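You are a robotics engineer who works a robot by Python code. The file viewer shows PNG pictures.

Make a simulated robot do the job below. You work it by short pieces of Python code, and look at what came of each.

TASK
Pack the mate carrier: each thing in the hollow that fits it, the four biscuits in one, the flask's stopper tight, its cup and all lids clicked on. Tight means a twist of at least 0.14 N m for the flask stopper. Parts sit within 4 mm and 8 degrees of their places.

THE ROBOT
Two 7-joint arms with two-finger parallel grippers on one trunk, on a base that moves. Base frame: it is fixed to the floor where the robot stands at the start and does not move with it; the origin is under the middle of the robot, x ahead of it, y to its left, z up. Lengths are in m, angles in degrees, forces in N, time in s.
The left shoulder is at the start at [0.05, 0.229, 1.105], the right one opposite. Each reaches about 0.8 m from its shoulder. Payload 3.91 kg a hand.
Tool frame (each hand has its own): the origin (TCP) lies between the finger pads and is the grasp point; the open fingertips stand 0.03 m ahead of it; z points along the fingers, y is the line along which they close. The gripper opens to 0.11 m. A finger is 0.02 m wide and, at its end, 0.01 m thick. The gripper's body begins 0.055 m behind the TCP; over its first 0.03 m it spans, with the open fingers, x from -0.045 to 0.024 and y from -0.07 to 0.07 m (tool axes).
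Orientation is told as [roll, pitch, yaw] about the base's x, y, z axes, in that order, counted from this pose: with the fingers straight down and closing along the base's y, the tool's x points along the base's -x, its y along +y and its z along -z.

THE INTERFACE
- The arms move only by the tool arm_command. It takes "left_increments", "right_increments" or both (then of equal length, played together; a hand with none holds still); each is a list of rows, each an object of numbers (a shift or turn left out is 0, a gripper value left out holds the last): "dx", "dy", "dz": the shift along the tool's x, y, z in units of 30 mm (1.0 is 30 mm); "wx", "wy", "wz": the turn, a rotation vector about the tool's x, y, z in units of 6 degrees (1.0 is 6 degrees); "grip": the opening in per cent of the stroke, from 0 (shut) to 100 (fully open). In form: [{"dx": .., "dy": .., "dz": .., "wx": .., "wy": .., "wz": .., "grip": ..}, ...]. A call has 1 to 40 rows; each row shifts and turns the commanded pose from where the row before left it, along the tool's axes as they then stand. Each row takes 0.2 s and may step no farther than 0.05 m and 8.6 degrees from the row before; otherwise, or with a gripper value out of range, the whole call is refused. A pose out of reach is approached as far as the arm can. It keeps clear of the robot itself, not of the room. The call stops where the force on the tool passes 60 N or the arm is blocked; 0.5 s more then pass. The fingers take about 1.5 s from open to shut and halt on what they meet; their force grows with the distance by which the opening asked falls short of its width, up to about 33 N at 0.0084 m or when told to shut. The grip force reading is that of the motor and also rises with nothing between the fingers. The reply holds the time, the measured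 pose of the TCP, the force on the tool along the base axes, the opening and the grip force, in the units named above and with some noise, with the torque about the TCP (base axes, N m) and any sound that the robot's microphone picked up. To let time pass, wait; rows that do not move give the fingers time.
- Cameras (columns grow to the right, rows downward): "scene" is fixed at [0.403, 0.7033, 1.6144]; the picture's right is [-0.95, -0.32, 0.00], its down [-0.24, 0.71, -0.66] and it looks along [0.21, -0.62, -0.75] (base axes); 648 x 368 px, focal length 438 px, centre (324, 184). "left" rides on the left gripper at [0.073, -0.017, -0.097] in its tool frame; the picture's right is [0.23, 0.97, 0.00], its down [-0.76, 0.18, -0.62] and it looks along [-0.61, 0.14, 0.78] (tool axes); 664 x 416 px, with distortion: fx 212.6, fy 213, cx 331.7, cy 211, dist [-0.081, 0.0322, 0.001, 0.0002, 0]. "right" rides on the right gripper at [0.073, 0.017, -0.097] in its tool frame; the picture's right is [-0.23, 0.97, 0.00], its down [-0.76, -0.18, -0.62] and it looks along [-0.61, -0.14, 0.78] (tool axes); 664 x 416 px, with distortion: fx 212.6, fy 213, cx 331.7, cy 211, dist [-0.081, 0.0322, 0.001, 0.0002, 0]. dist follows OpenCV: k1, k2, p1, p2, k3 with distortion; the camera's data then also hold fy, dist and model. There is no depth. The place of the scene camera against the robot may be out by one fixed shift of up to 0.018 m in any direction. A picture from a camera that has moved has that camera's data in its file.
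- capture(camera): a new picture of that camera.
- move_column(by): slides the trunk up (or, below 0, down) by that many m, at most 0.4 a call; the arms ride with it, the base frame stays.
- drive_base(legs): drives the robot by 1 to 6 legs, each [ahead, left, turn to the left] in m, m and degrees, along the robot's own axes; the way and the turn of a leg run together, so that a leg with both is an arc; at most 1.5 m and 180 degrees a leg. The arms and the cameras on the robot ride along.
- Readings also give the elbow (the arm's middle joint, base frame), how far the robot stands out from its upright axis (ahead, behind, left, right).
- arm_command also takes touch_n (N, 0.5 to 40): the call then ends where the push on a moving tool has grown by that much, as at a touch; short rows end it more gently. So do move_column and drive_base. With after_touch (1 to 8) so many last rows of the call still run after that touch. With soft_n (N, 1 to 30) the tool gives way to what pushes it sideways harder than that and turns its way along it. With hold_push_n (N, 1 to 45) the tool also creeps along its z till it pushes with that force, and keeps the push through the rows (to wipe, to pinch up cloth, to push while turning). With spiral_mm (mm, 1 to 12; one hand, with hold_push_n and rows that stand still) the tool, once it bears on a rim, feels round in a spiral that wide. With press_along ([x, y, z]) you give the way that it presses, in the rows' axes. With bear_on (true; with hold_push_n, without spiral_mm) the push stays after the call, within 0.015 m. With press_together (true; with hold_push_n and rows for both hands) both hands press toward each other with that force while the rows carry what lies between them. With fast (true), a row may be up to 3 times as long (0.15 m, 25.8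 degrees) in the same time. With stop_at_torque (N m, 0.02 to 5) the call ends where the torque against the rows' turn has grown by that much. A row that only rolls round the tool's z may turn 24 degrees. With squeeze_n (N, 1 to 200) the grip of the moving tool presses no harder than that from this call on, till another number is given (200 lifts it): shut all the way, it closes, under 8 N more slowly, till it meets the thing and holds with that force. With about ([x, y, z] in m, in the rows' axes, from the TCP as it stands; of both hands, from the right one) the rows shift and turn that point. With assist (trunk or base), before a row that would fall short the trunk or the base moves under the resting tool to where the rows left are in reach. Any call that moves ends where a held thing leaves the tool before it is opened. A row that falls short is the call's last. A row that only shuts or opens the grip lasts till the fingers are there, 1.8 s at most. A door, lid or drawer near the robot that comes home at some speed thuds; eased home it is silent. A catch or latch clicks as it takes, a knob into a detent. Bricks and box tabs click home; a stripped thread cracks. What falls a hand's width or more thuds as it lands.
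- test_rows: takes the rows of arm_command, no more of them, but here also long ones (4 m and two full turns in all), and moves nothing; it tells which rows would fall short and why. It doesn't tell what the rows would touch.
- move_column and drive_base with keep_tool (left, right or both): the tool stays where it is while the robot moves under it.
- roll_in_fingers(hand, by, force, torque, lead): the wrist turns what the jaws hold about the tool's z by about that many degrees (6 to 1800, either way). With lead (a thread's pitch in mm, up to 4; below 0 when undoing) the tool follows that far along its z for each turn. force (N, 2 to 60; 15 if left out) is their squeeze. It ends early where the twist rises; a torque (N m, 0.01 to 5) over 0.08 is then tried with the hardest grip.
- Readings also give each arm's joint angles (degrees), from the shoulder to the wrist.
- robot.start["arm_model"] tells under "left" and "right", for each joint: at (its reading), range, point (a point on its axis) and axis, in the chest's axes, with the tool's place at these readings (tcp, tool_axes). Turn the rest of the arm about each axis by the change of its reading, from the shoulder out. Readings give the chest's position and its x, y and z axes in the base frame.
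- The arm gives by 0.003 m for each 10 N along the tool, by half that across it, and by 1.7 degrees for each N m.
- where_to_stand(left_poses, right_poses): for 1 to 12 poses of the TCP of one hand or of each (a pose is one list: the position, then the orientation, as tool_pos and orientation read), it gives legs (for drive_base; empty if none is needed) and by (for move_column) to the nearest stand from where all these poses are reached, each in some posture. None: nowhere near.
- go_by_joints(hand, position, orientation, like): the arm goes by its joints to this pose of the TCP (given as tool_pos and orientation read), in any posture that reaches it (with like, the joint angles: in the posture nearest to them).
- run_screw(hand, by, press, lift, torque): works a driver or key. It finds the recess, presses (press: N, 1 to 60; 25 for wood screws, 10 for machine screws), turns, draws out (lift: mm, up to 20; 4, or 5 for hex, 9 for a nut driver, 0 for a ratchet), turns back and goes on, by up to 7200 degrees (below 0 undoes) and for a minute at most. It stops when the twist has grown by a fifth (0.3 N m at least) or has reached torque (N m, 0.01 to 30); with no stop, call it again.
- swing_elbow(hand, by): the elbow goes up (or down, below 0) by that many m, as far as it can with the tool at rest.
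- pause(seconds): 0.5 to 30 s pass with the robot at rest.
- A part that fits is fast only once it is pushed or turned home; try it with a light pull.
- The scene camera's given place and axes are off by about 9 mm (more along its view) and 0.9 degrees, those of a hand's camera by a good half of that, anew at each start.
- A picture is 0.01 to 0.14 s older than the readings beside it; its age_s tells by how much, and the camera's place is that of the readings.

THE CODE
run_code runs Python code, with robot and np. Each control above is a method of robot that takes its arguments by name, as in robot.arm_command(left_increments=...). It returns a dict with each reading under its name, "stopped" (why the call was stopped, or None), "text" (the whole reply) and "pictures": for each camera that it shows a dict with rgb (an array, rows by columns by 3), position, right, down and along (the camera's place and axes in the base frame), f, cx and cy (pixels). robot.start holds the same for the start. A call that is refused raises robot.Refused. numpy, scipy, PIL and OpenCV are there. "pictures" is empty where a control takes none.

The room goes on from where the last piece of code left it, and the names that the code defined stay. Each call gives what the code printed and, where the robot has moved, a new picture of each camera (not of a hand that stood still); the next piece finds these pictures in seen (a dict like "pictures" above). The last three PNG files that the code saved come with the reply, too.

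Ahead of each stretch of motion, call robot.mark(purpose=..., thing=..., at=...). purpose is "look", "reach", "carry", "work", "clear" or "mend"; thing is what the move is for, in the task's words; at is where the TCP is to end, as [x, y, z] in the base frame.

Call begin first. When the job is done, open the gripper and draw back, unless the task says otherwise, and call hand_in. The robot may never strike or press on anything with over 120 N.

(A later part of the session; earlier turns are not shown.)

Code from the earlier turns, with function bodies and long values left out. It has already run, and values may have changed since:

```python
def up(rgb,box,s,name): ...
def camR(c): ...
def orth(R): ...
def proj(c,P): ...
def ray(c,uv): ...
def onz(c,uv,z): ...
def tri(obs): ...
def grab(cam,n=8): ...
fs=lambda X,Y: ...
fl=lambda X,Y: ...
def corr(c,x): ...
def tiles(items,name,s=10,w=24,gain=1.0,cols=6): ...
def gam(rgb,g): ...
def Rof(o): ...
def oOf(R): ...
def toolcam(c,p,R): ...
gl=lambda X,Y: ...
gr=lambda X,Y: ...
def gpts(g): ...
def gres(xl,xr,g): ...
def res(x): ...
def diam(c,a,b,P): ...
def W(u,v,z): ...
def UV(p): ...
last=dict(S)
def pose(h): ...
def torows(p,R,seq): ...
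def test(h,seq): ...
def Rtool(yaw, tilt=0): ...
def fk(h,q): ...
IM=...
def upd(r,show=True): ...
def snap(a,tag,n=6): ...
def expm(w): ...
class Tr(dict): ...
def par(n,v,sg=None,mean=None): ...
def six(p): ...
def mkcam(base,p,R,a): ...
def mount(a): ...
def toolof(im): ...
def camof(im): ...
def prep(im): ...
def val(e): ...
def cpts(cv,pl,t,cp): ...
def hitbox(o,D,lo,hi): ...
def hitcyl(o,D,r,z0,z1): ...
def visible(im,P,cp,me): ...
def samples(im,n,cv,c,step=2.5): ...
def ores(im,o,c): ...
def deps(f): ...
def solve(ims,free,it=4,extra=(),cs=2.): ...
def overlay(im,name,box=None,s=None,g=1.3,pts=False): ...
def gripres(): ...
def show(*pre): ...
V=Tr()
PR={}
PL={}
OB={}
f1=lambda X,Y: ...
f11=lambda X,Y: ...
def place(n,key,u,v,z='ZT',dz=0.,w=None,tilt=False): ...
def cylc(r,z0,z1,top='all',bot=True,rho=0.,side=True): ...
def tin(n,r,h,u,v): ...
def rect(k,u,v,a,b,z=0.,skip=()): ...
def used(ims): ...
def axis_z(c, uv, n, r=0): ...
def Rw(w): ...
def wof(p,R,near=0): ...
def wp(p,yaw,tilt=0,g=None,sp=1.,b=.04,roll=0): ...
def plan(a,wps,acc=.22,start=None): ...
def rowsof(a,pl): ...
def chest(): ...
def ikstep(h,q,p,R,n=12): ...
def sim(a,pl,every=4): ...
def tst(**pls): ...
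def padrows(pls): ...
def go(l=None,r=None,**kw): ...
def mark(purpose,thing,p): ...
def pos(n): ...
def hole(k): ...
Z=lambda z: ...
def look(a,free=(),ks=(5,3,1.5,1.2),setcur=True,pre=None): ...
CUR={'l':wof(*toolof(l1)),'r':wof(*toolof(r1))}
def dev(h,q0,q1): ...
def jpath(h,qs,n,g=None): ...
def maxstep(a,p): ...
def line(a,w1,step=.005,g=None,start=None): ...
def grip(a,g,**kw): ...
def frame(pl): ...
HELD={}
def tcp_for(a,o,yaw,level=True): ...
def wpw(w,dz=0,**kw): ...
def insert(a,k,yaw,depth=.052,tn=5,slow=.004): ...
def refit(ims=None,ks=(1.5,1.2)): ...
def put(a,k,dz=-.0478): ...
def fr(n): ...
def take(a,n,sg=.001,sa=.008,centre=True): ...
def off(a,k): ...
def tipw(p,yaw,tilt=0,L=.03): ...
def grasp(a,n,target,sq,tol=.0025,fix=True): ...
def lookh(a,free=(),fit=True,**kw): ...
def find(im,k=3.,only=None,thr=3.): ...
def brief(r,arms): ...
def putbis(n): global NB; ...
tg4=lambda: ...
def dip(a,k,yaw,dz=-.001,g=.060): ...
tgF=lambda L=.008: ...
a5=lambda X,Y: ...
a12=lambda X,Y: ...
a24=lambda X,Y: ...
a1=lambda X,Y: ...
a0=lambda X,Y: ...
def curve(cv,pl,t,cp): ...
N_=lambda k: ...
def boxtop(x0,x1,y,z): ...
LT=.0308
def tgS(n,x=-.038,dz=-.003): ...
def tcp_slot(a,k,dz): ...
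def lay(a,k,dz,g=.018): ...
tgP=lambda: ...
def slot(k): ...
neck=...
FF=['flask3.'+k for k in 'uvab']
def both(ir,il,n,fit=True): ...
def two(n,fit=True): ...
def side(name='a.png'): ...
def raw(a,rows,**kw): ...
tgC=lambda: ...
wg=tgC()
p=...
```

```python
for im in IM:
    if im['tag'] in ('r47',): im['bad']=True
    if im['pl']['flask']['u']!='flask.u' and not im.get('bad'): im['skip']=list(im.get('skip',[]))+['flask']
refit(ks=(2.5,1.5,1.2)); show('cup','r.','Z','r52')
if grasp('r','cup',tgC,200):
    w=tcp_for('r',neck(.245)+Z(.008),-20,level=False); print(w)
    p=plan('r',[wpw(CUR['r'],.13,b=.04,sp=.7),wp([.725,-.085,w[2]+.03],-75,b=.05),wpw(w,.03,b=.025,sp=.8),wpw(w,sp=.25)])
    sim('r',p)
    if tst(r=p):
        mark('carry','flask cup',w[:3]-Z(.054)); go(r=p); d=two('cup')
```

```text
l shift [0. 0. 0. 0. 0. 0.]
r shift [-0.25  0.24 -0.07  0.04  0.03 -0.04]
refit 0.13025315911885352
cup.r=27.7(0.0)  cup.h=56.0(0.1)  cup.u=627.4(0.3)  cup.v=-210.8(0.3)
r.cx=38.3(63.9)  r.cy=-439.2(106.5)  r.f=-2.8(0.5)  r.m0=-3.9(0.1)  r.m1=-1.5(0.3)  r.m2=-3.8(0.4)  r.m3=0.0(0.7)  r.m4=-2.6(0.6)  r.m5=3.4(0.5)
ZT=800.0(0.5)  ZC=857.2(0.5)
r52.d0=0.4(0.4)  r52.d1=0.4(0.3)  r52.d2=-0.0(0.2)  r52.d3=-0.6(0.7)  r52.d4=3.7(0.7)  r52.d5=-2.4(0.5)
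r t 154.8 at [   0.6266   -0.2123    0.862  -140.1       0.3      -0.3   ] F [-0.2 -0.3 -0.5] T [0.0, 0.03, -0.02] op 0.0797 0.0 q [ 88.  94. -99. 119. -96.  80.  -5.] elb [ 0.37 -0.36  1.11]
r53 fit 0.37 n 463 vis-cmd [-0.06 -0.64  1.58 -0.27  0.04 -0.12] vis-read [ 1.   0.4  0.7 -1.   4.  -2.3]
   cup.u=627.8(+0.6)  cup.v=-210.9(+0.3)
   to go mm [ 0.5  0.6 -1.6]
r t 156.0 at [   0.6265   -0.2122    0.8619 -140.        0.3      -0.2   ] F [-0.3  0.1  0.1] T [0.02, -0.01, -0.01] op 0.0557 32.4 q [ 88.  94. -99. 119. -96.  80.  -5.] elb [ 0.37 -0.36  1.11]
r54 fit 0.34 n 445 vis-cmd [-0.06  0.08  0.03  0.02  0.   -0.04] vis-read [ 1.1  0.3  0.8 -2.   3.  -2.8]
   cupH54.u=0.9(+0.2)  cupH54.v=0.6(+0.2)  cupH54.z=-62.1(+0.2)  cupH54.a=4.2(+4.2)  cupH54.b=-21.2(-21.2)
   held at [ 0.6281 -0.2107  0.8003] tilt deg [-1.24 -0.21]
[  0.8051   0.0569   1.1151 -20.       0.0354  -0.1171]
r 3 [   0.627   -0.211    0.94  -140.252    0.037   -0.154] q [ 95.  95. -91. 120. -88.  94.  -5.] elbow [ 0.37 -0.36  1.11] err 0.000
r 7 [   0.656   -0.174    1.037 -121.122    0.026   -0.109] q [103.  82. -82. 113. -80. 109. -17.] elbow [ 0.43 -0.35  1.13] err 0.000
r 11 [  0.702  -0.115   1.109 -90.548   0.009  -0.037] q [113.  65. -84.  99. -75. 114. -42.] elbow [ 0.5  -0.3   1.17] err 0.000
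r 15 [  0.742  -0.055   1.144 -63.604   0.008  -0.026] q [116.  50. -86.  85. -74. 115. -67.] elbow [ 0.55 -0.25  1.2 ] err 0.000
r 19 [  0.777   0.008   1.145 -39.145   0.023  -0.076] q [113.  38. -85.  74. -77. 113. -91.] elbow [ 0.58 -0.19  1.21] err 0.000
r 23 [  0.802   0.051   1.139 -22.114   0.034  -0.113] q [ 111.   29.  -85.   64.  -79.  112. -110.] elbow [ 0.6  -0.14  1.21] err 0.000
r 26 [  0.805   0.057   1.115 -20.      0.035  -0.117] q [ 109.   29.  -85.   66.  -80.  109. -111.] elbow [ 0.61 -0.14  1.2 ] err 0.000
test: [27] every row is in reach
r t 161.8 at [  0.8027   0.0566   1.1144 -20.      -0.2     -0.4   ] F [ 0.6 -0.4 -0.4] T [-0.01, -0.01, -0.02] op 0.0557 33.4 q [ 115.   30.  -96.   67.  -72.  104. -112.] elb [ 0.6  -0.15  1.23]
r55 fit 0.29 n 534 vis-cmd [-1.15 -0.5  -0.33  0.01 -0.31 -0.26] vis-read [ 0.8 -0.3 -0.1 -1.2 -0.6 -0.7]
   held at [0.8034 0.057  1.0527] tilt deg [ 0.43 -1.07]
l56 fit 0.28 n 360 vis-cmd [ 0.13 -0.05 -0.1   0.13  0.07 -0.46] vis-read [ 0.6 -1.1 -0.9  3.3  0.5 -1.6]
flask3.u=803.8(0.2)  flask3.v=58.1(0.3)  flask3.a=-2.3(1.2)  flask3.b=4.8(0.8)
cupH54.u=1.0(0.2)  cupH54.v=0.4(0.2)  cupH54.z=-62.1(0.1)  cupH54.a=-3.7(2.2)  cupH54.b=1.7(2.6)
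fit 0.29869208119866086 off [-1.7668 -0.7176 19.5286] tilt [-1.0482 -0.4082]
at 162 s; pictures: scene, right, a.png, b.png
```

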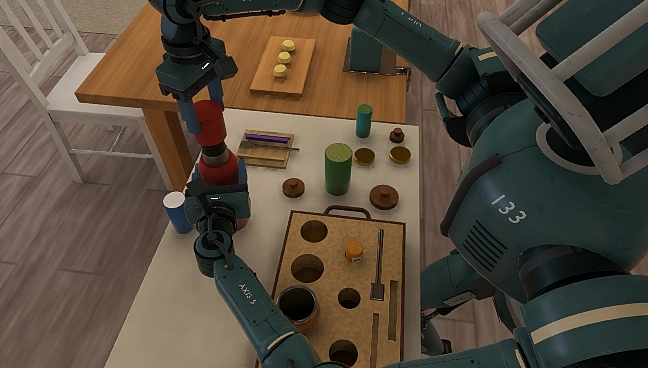

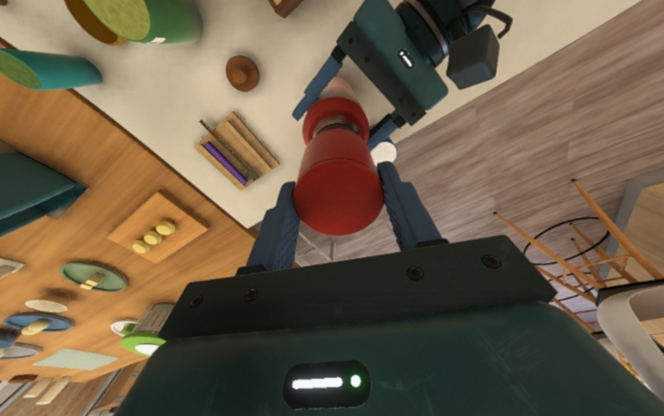

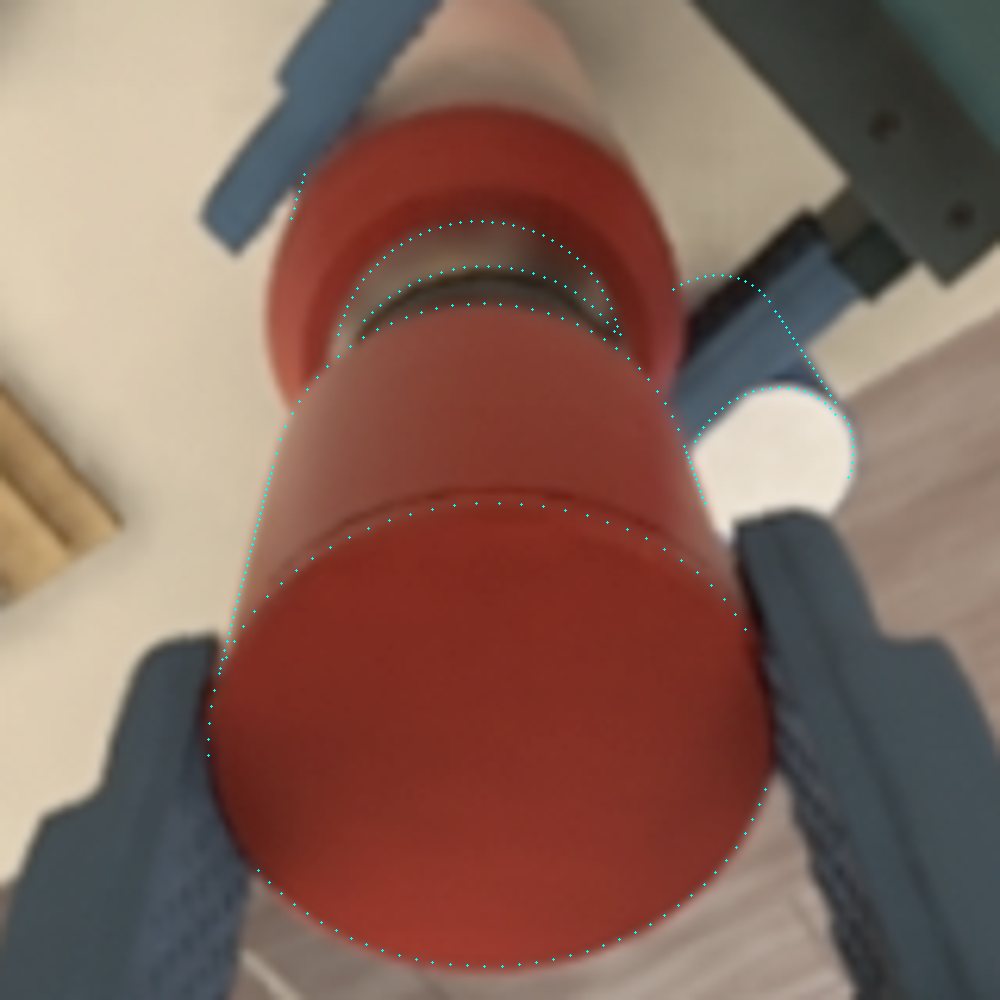

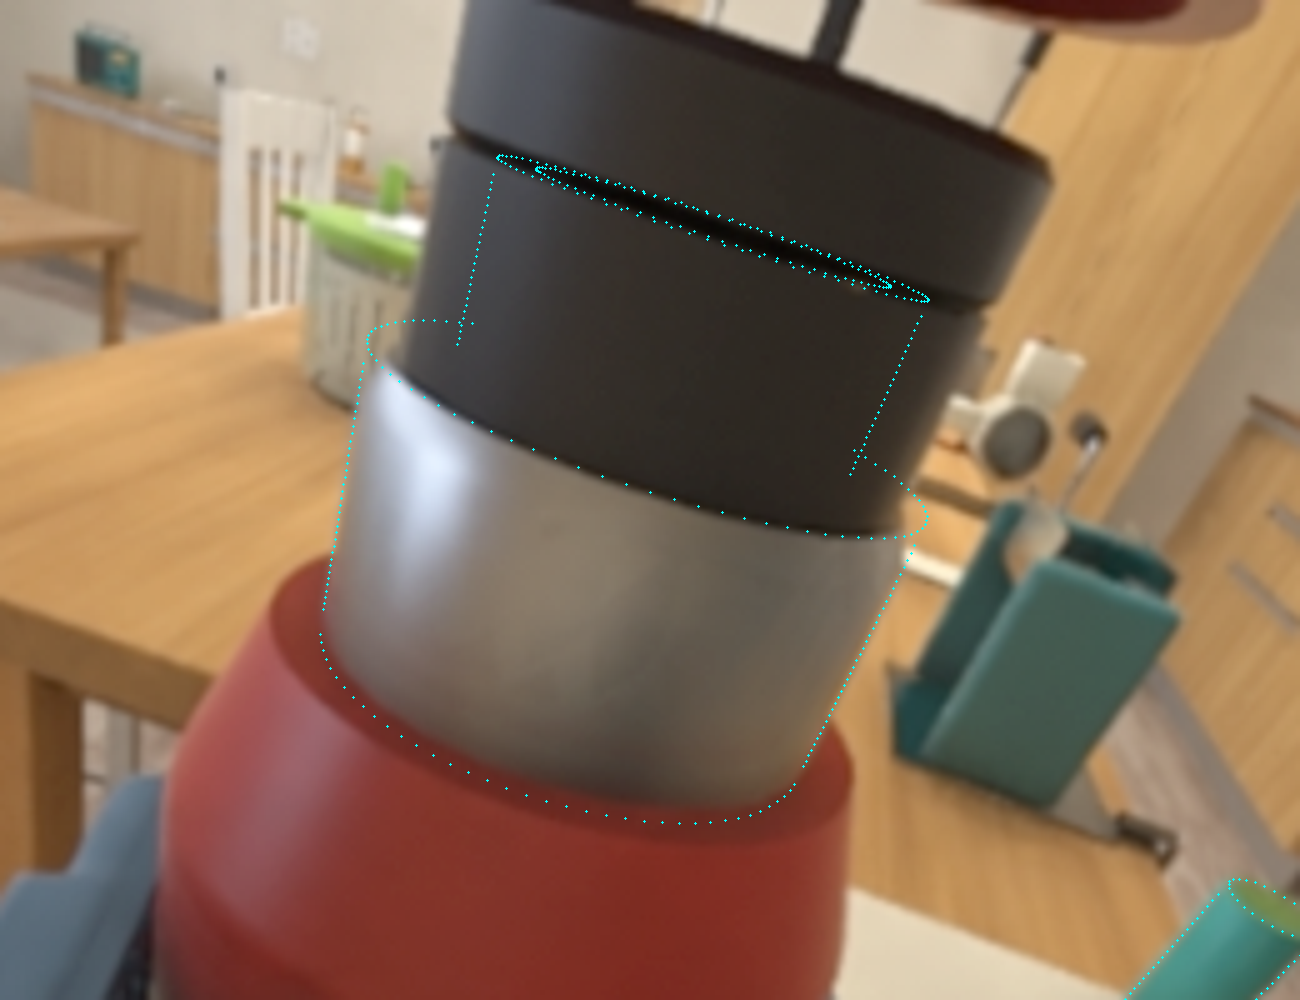

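```python
for k,v in dict(rs=.0209,h5=.2445,r5=.029,h1=.175).items(): par('flask.'+k,v,.002)
OB['flask0']=OB['flask']
for im in IM[:-2]: im['pl']['flask0']=im['pl'].pop('flask'); im['skip']=[k.replace('flask','flask0') for k in im.get('skip',[])]
OB['flask']=dict(curves=cylc('flask.r',0.,.17,top=None)+cylc('flask.r2','flask.h2','flask.h3',top='near')+cylc('flask.rs',.226,'flask.h5',top='far',bot=False)+[('c','flask.r','flask.h1','near',0.),('c','flask.r5','flask.h2','all',0.),('s','flask.r','flask.h1','flask.r5','flask.h2',1),('s','flask.r','flask.h1','flask.r5','flask.h2',-1)],
  solid=[('c','flask.r',0.,'flask.h1'),('c','flask.r2','flask.h2','flask.h3'),('c','flask.rs','flask.h3','flask.h5')])
OB['cup']['curves']=cylc('cup.r',0.,'cup.h',top='far')
def both(ir,il,n,fit=True,more=(),ks=(5,3,1.5)):
    pl=HELD['r'][1]; f=FF+[i['tag']+'.d%d'%j for i in (ir,il) for j in range(6)]+([pl[k] for k in 'uvab'] if fit else [])+list(more)
    for k in ks:
        find(ir,k);find(il,k); e=solve([ir,il],f,3,cs=2 if k<4 else 8)
    CUR['r']=wof(*toolof(ir),CUR['r'][3]); CUR['l']=wof(*toolof(il),CUR['l'][3]); show('flask3',pl['u'][:-1])
    o,R=frame(ir['pl'][n]); d=o-neck(V['flask.h3']); print('fit',e,'off',d*1e3,'tilt',np.degrees(R[:2,2]-frame(PL['flask'])[1][:2,2])); return d
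IM[-2].pop('mask',None); PR['cupH54.a']=PR['cupH54.b']=(0,.002)
both(IM[-2],IM[-1],'cup',more=['flask.r5','flask.h1','flask.rs'],ks=(7,5,5,3,1.5)); show('flask.'); overlay(IM[-1],'c.png',(240,0,500,260))
r=go(r=line('r',tcp_for('r',neck(V['flask.h3'])+Z(.004),-20,level=False),.004),touch_n=3); d=two('cup')
```

```text
flask3.u=804.1(0.1)  flask3.v=59.6(0.2)  flask3.a=6.5(0.9)  flask3.b=1.5(0.6)
cupH54.u=1.0(0.1)  cupH54.v=0.5(0.2)  cupH54.z=-62.1(0.1)  cupH54.a=-0.5(1.6)  cupH54.b=-2.6(1.9)
fit 0.29971780625166033 off [-1.0963 -0.7808 33.2626] tilt [-0.5422 -0.1455]
flask.r=36.4(0.0)  flask.h1=180.7(0.1)  flask.r2=23.8(0.0)  flask.h2=198.2(0.2)  flask.h3=222.1(0.2)  flask.r3=16.8(0.0)  flask.h4=235.4(0.2)  flask.u=804.2(0.3)  flask.v=57.3(0.2)  flask.r4=13.8(0.1)  flask.rs=21.2(0.0)  flask.h5=244.5(0.0)  flask.r5=28.8(0.0)
r t 163.8 at [  0.8043   0.0591   1.0874 -20.       0.       0.3   ] F [ 0.9 -0.6 -0.8] T [0.01, -0.01, 0.03] op 0.0557 32.6 q [ 114.   30.  -98.   70.  -72.  101. -111.] elb [ 0.6  -0.15  1.22]
r57 fit 0.34 n 567 vis-cmd [ 0.59  0.89 -1.35 -0.01  0.02  0.32] vis-read [ 1.4 -0.8 -0.4  2.1 -0.4 -0.5]
   held at [0.8048 0.0587 1.0247] tilt deg [0.18 0.15]
l58 fit 0.28 n 355 vis-cmd [-0.36 -1.07  1.26 -3.09 -0.08  3.01] vis-read [ 0.4 -1.3 -0.7  2.  -1.9 -2.2]
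flask3.u=803.1(0.1)  flask3.v=58.0(0.2)  flask3.a=5.9(0.9)  flask3.b=-1.1(0.7)
cupH54.u=1.2(0.1)  cupH54.v=0.1(0.1)  cupH54.z=-62.1(0.1)  cupH54.a=-0.3(1.3)  cupH54.b=1.0(1.6)
fit 0.32713964579053345 off [1.3093 1.0753 0.9805] tilt [0.0958 0.6925]
at 164 s; pictures: scene, right, c.png, a.png, b.png
```

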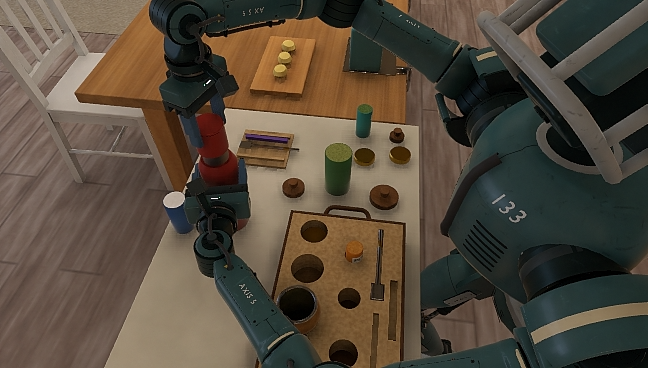

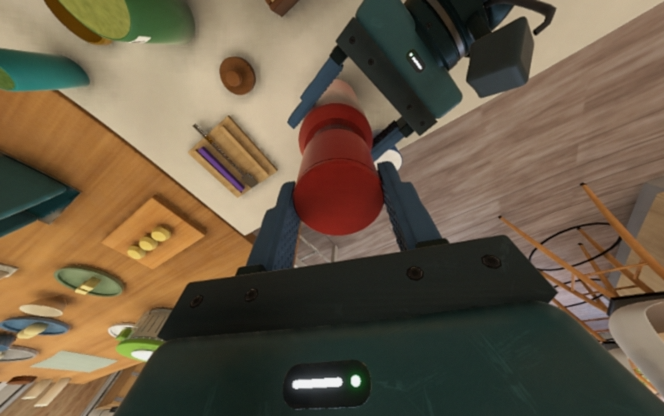

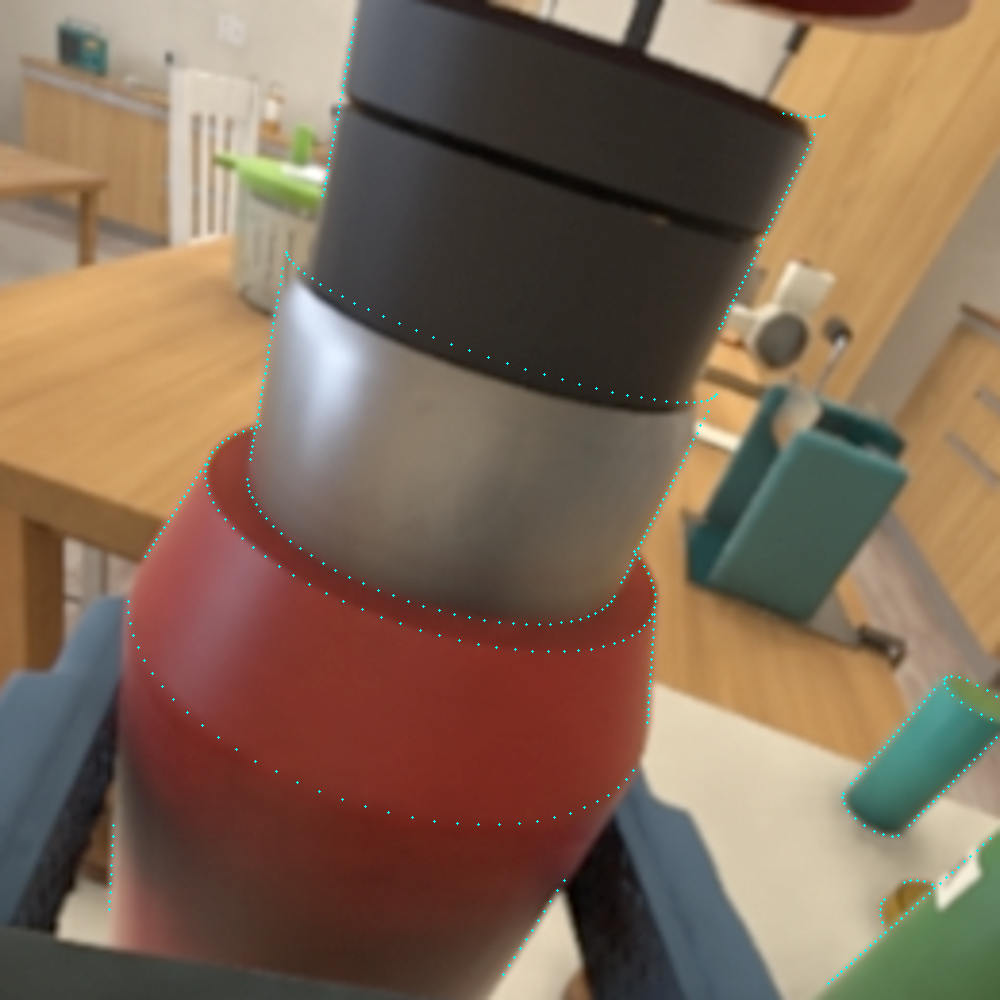

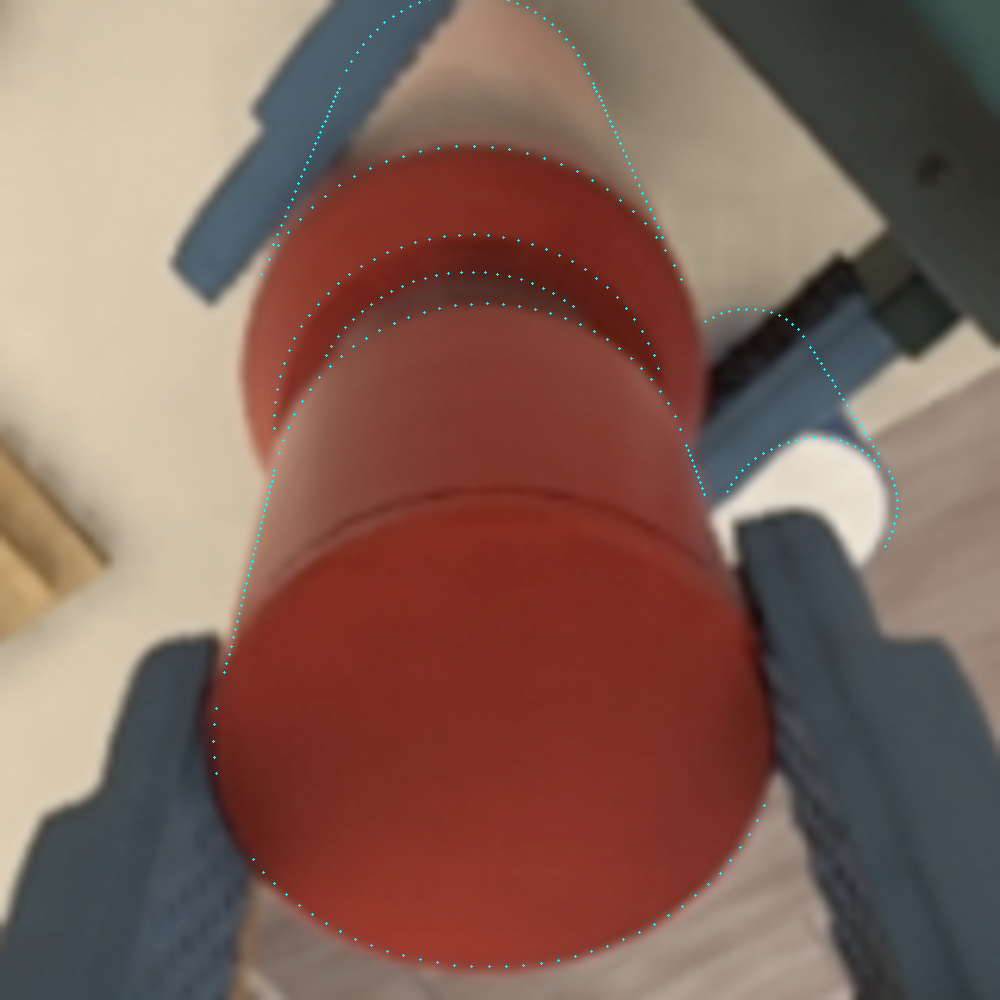

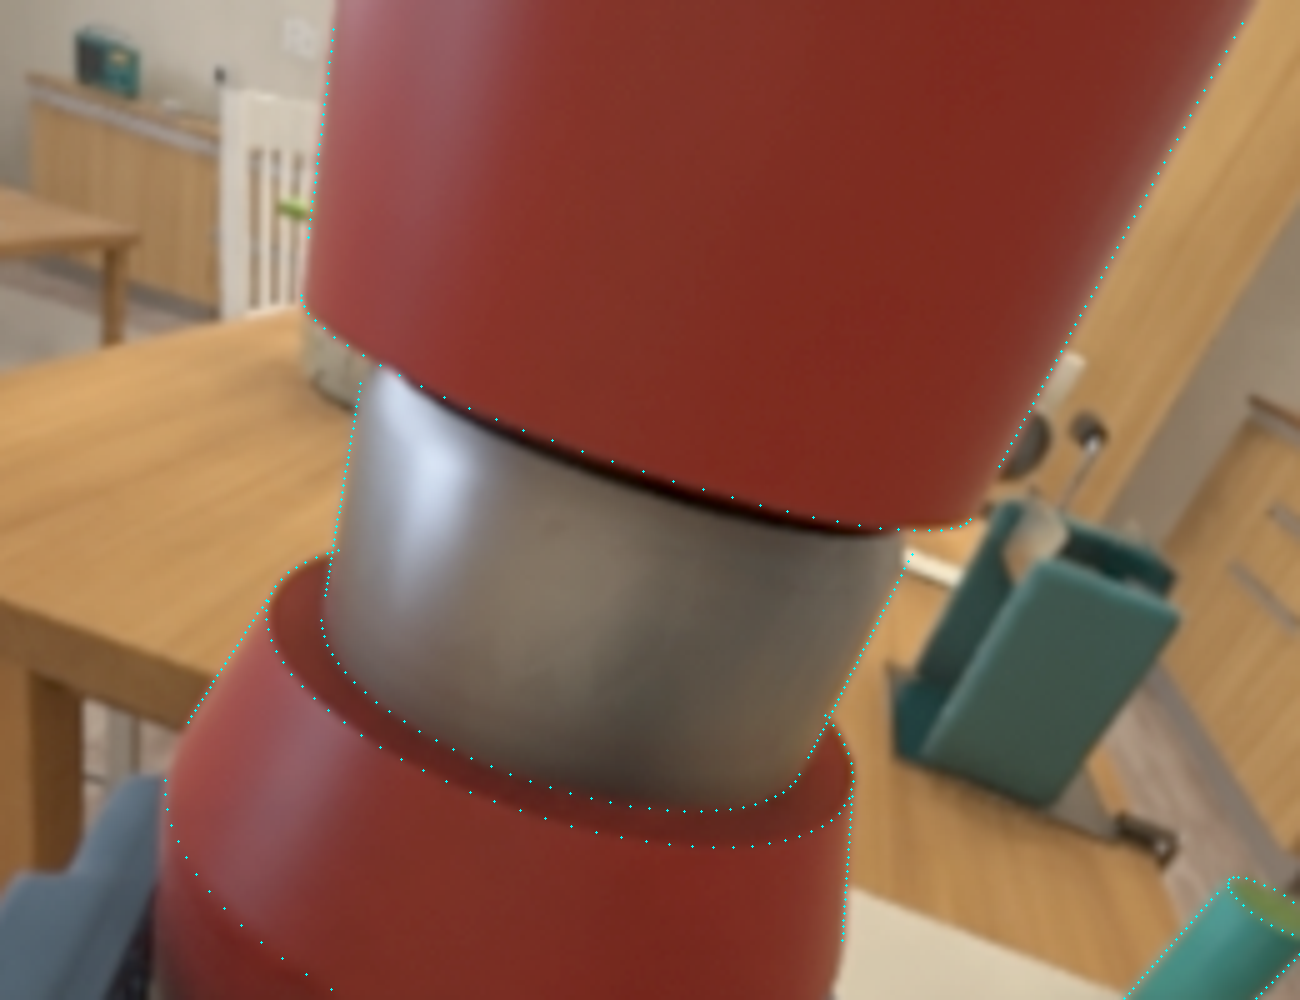

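```python
w=CUR['r'].copy(); z0=w[2]; w[0]-=.0011; w[1]-=.0009; w[4]=0; w[5]=-.1
p=line('r',w); w2=w.copy(); w2[2]-=.029; p+=line('r',w2,.003,start=w)
r=go(r=p,touch_n=4); print('down',z0-CUR['r'][2]); brief(r,'l'); side()
```

```text
r t 166.6 at [  0.8017   0.0579   1.0623 -20.       0.3     -0.2   ] F [ 1.8  1.7 -2.4] T [0.01, -0.06, -0.01] op 0.0557 32.7 q [ 111.   32.  -99.   73.  -73.   98. -109.] elb [ 0.6  -0.16  1.21]
  stopped: stopped in row 11 (right hand): the force on the tool changed by as much as was asked; the commanded pose now lies on the row's line, as far along as the tool got {'heard': 'snap'}
down 0.022895757607592104
l t 166.6 at [  0.8009   0.0657   0.9576 103.1     84.5      1.5   ] F [-0.3 -2.   0.5] T [0.04, 0.04, -0.02] op 0.0734 32.6 q [ 69.   5. -81.  62. -27.  29. -87.] elb [0.53 0.45 1.  ]
  stopped: stopped in row 11 (right hand): the force on the tool changed by as much as was asked; the commanded pose now lies on the row's line, as far along as the tool got {'heard': 'snap'}
at 167 s; pictures: scene, right, a.png
```

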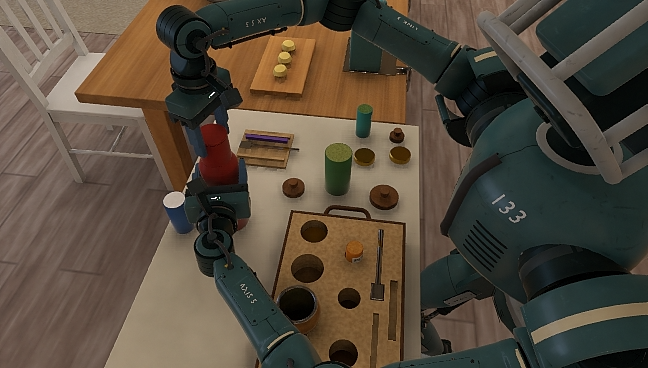

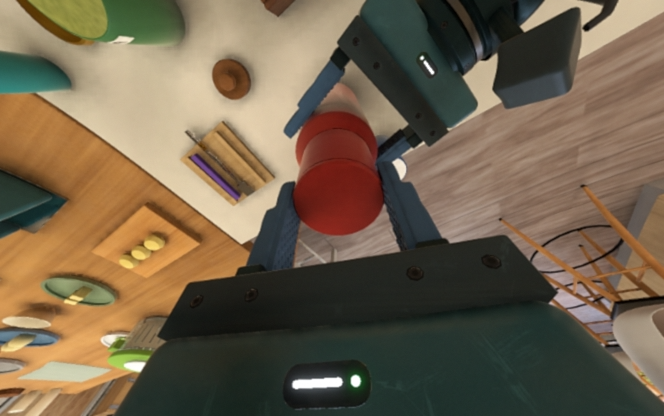

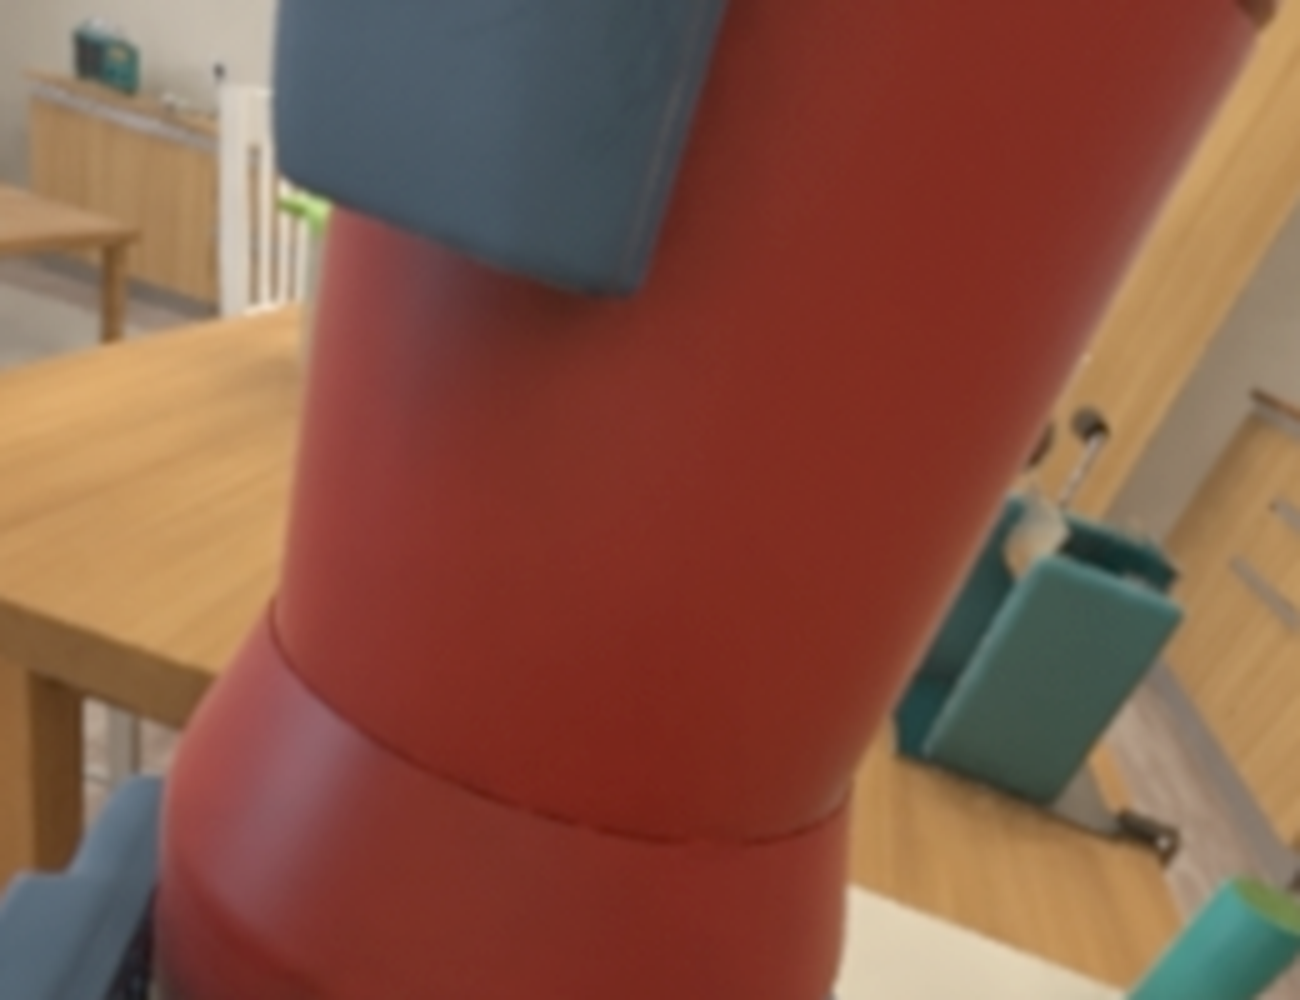

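```python
mark('clear','flask cup',CUR['r'][:3]+Z(.05)); grip('r',.074); HELD.pop('r')
wg=tgS('st2',x=-.036)
p=plan('r',[wpw(CUR['r'],.028,b=0,sp=.2),wpw(CUR['r'],.05,b=.012,sp=.5),wp([.79,-.075,1.105],-10,b=.04,sp=.8),wpw(wg,.13,g=.02,b=.05),wpw(wg,.018,g=.02,sp=.45)])
if tst(r=p):
    mark('reach','straw',wg); go(r=p)
    OB['flask1']=OB['flask']
    for im in IM:
        if 'flask' in im['pl']: im['pl']['flask1']=im['pl'].pop('flask')
    par('flask.h6',.2545,.002)
    OB['flask']=dict(curves=cylc('flask.r',0.,.17,top=None)+cylc('cup.r',.2,'flask.h6',top='far',bot=False)+[('c','flask.r','flask.h1','near',0.),('c','flask.r5','flask.h2','near',0.),('s','flask.r','flask.h1','flask.r5','flask.h2',1),('s','flask.r','flask.h1','flask.r5','flask.h2',-1)],
      solid=[('c','flask.r',0.,'flask.h1'),('c','cup.r','flask.h2','flask.h6')])
    im=look('r',free=fr('st2')); im['skip']=['flask']; overlay(im,'a.png'); up(gam(im['c']['rgb'],1.3),(220,100,420,280),6,'c.png')
    PR['flask3.a']=PR['flask3.b']=(0,.0007)
    il=look('l',free=FF); il['bad']=True; overlay(il,'b.png'); brief(last,'l')
```

```text
r t 167.2 at [  0.8031   0.0579   1.0643 -20.       0.4     -0.2   ] F [ 0.2  0.5 -0.7] T [0.01, 0.03, -0.02] op 0.0738 0.1 q [ 111.   32.  -99.   73.  -73.   98. -110.] elb [ 0.6  -0.16  1.21]
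test: [21] every row is in reach
r t 171.8 at [ 0.7798 -0.1641  0.86   -0.3     0.2     0.1   ] F [-0.1  0.2  0.6] T [0.03, 0.03, -0.02] op 0.0203 0.0 q [  94.   64. -107.   86.  -87.   77. -149.] elb [ 0.52 -0.3   1.12]
r59 fit 0.19 n 370 vis-cmd [ 2.09 -0.37  2.2  -0.11 -0.25  0.23] vis-read [-0.3  0.3  0.6 -2.4 -7.4  0.9]
   st2.u=813.9(-0.6)  st2.v=-165.0(-0.5)  st2.w=-9.7(+5.3)
l60 fit 0.33 n 403 vis-cmd [ 1.4   0.71 -0.33  1.25 -0.04 -1.36] vis-read [ 0.4 -0.3 -2.1  0.4  4.7 -1.8]
   flask3.u=804.5(-0.0)  flask3.v=58.4(+0.4)  flask3.a=-0.5(-0.5)  flask3.b=-0.6(-0.6)
l t 171.8 at [  0.801    0.0659   0.9575 104.1     84.4      0.7   ] F [ 0.4 -0.5  0.2] T [0.02, 0.07, -0.02] op 0.0734 32.7 q [ 69.   5. -81.  61. -27.  29. -88.] elb [0.53 0.45 1.  ]
  stopped: None {'heard': 'snap'}
at 172 s; pictures: scene, right, a.png, c.png, b.png
```

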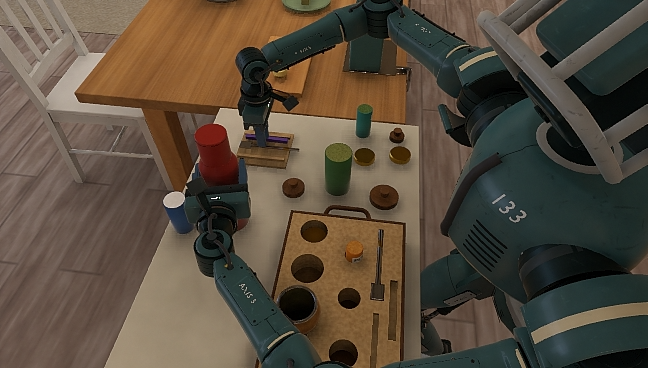

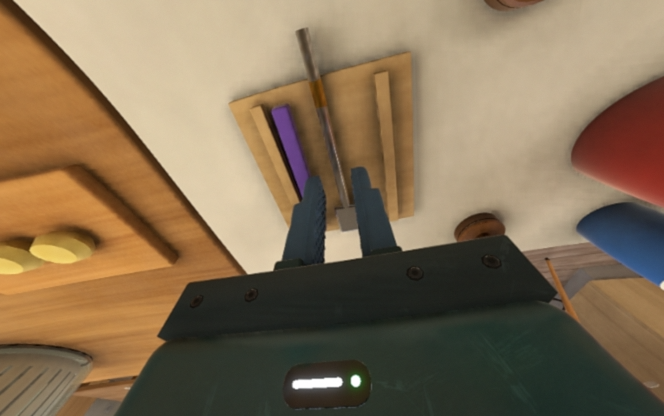

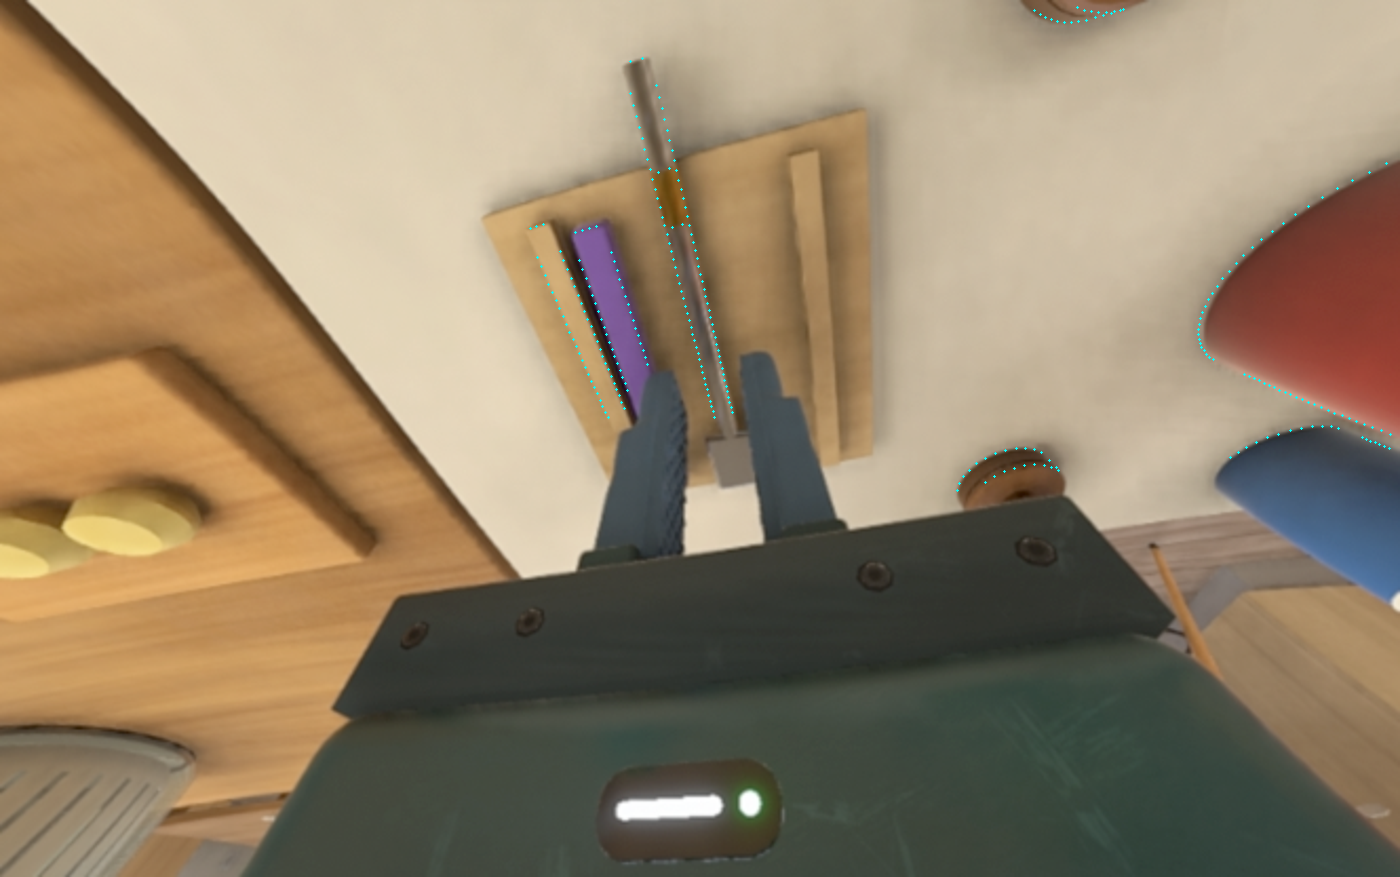

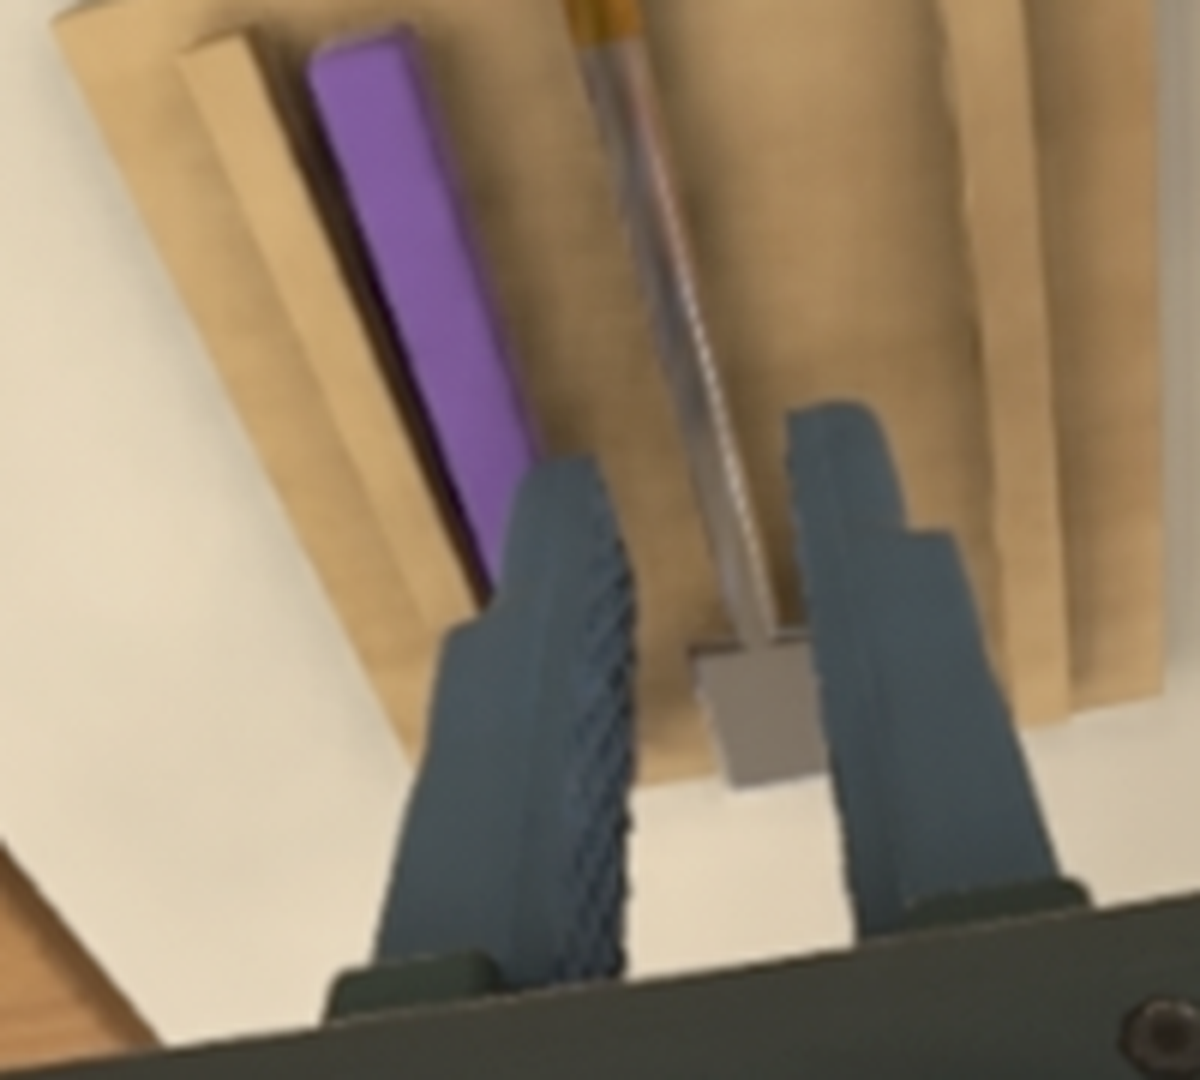

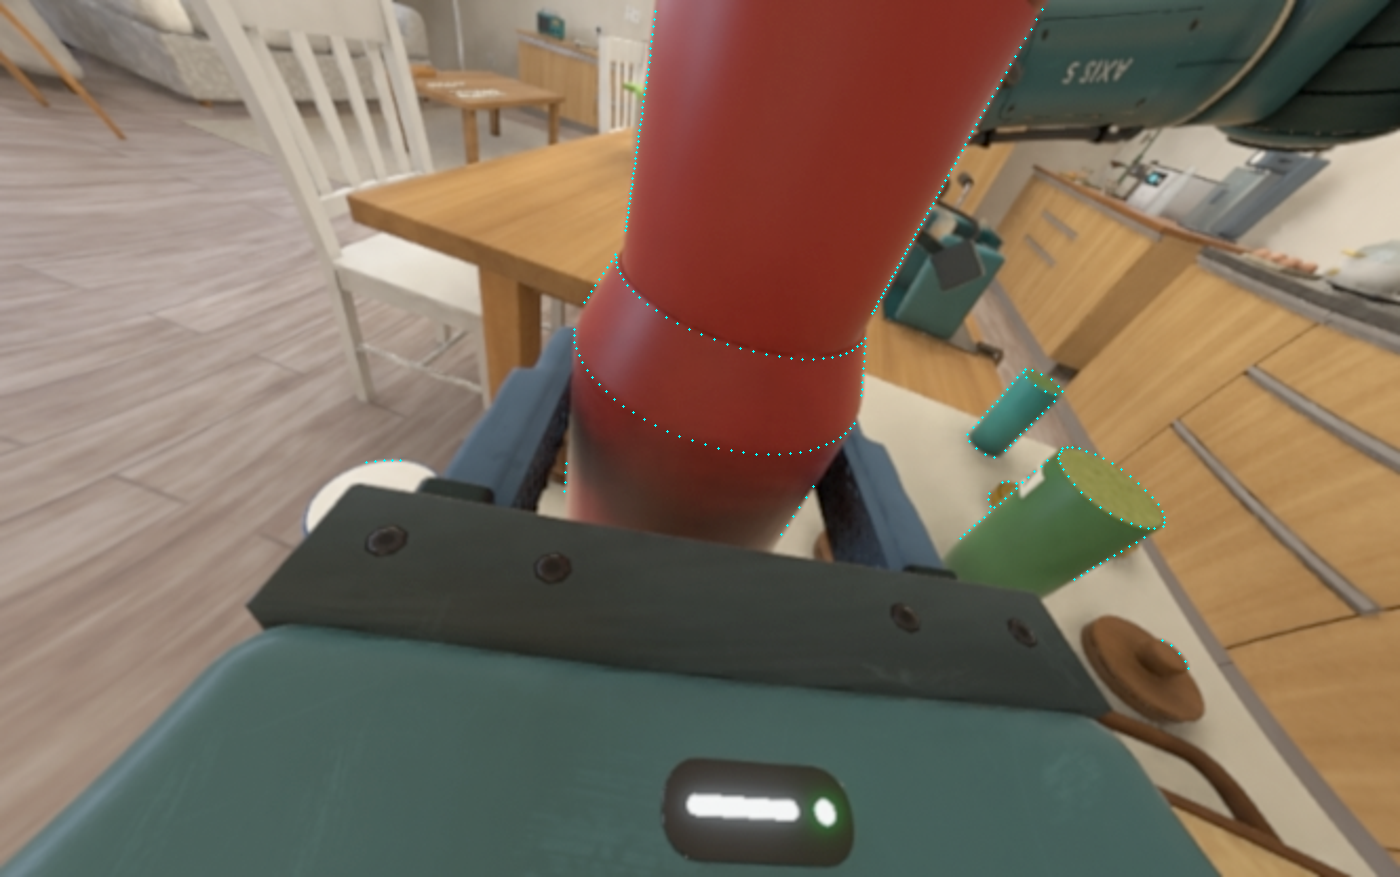

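```python
last.pop('heard',None)
take('l','flask',sg=.0005,sa=.002)
w=tcp_for('l',hole('h4')+Z(.010),105,level=False); print(w,CUR['l'])
c=CUR['l']
p=plan('l',[wpw(c,.115,b=.04,sp=.6),wp([.725,.34,c[2]+.125],w[3],w[4],roll=w[5],b=.07,sp=.8),wpw(w,.05,b=.025,sp=.5),wpw(w,sp=.2)])
sim('l',p)
if tst(l=p):
    mark('carry','flask',w[:3]-Z(.058)); go(l=p+[p[-1]]*2); im=lookh('l',fit=False); im['bad']=True; off('l','h4'); overlay(im,'a.png')
    s=snap('s','s%d'%len(IM)); prep(s); s['pl']['flask']=im['pl']['flask']; overlay(s,'c.png',(200,230,400,368)); IM.pop()
```

```text
[  0.6133   0.3936   1.0224 105.      84.2936  -1.5027] [  0.8022   0.0646   0.9552 106.2664  84.2936  -1.5027]
l 3 [  0.802   0.065   1.029 106.266  84.294  -1.503] q [ 79.   7. -83.  66. -26.  27. -78.] elbow [0.54 0.46 1.05] err 0.000
l 7 [  0.775   0.16    1.074 105.827  84.294  -1.503] q [ 83.  24. -83.  82. -24.  29. -73.] elbow [0.51 0.55 1.08] err 0.000
l 11 [  0.736   0.295   1.078 105.212  84.294  -1.503] q [ 80.  45. -78.  92. -21.  42. -76.] elbow [0.44 0.64 1.07] err 0.000
l 15 [  0.673   0.365   1.077 105.001  84.294  -1.503] q [ 76.  62. -75. 103. -17.  47. -79.] elbow [0.36 0.68 1.08] err 0.000
l 19 [  0.616   0.392   1.062 105.     84.294  -1.503] q [ 71.  73. -74. 112. -13.  49. -84.] elbow [0.3  0.7  1.08] err 0.000
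l 23 [  0.613   0.394   1.028 105.     84.294  -1.503] q [ 67.  73. -75. 112. -12.  49. -91.] elbow [0.3  0.7  1.07] err 0.000
l 24 [  0.613   0.394   1.022 105.     84.294  -1.503] q [ 66.  73. -75. 111. -12.  49. -92.] elbow [0.3  0.7  1.07] err 0.000
test: [25] every row is in reach
l t 177.3 at [  0.6108   0.3957   1.0231 100.2     84.4      3.5   ] F [-0.1 -0.3 -4.7] T [0.04, 0.02, 0.02] op 0.0734 33.3 q [ 65.  74. -74. 112. -13.  48. -92.] elb [0.29 0.7  1.07]
l61 fit 0.20 n 110 vis-cmd [-2.07  2.26  0.43 -4.58  0.03  4.75] vis-read [-0.2  0.9 -0.4 -0.7  0.4  0.1]
   held at [0.6137 0.3897 0.8676] tilt deg [-0.5  -0.05]
   off mm [-0.79  2.46 10.44]
at 177 s; pictures: scene, left, a.png, c.png
```

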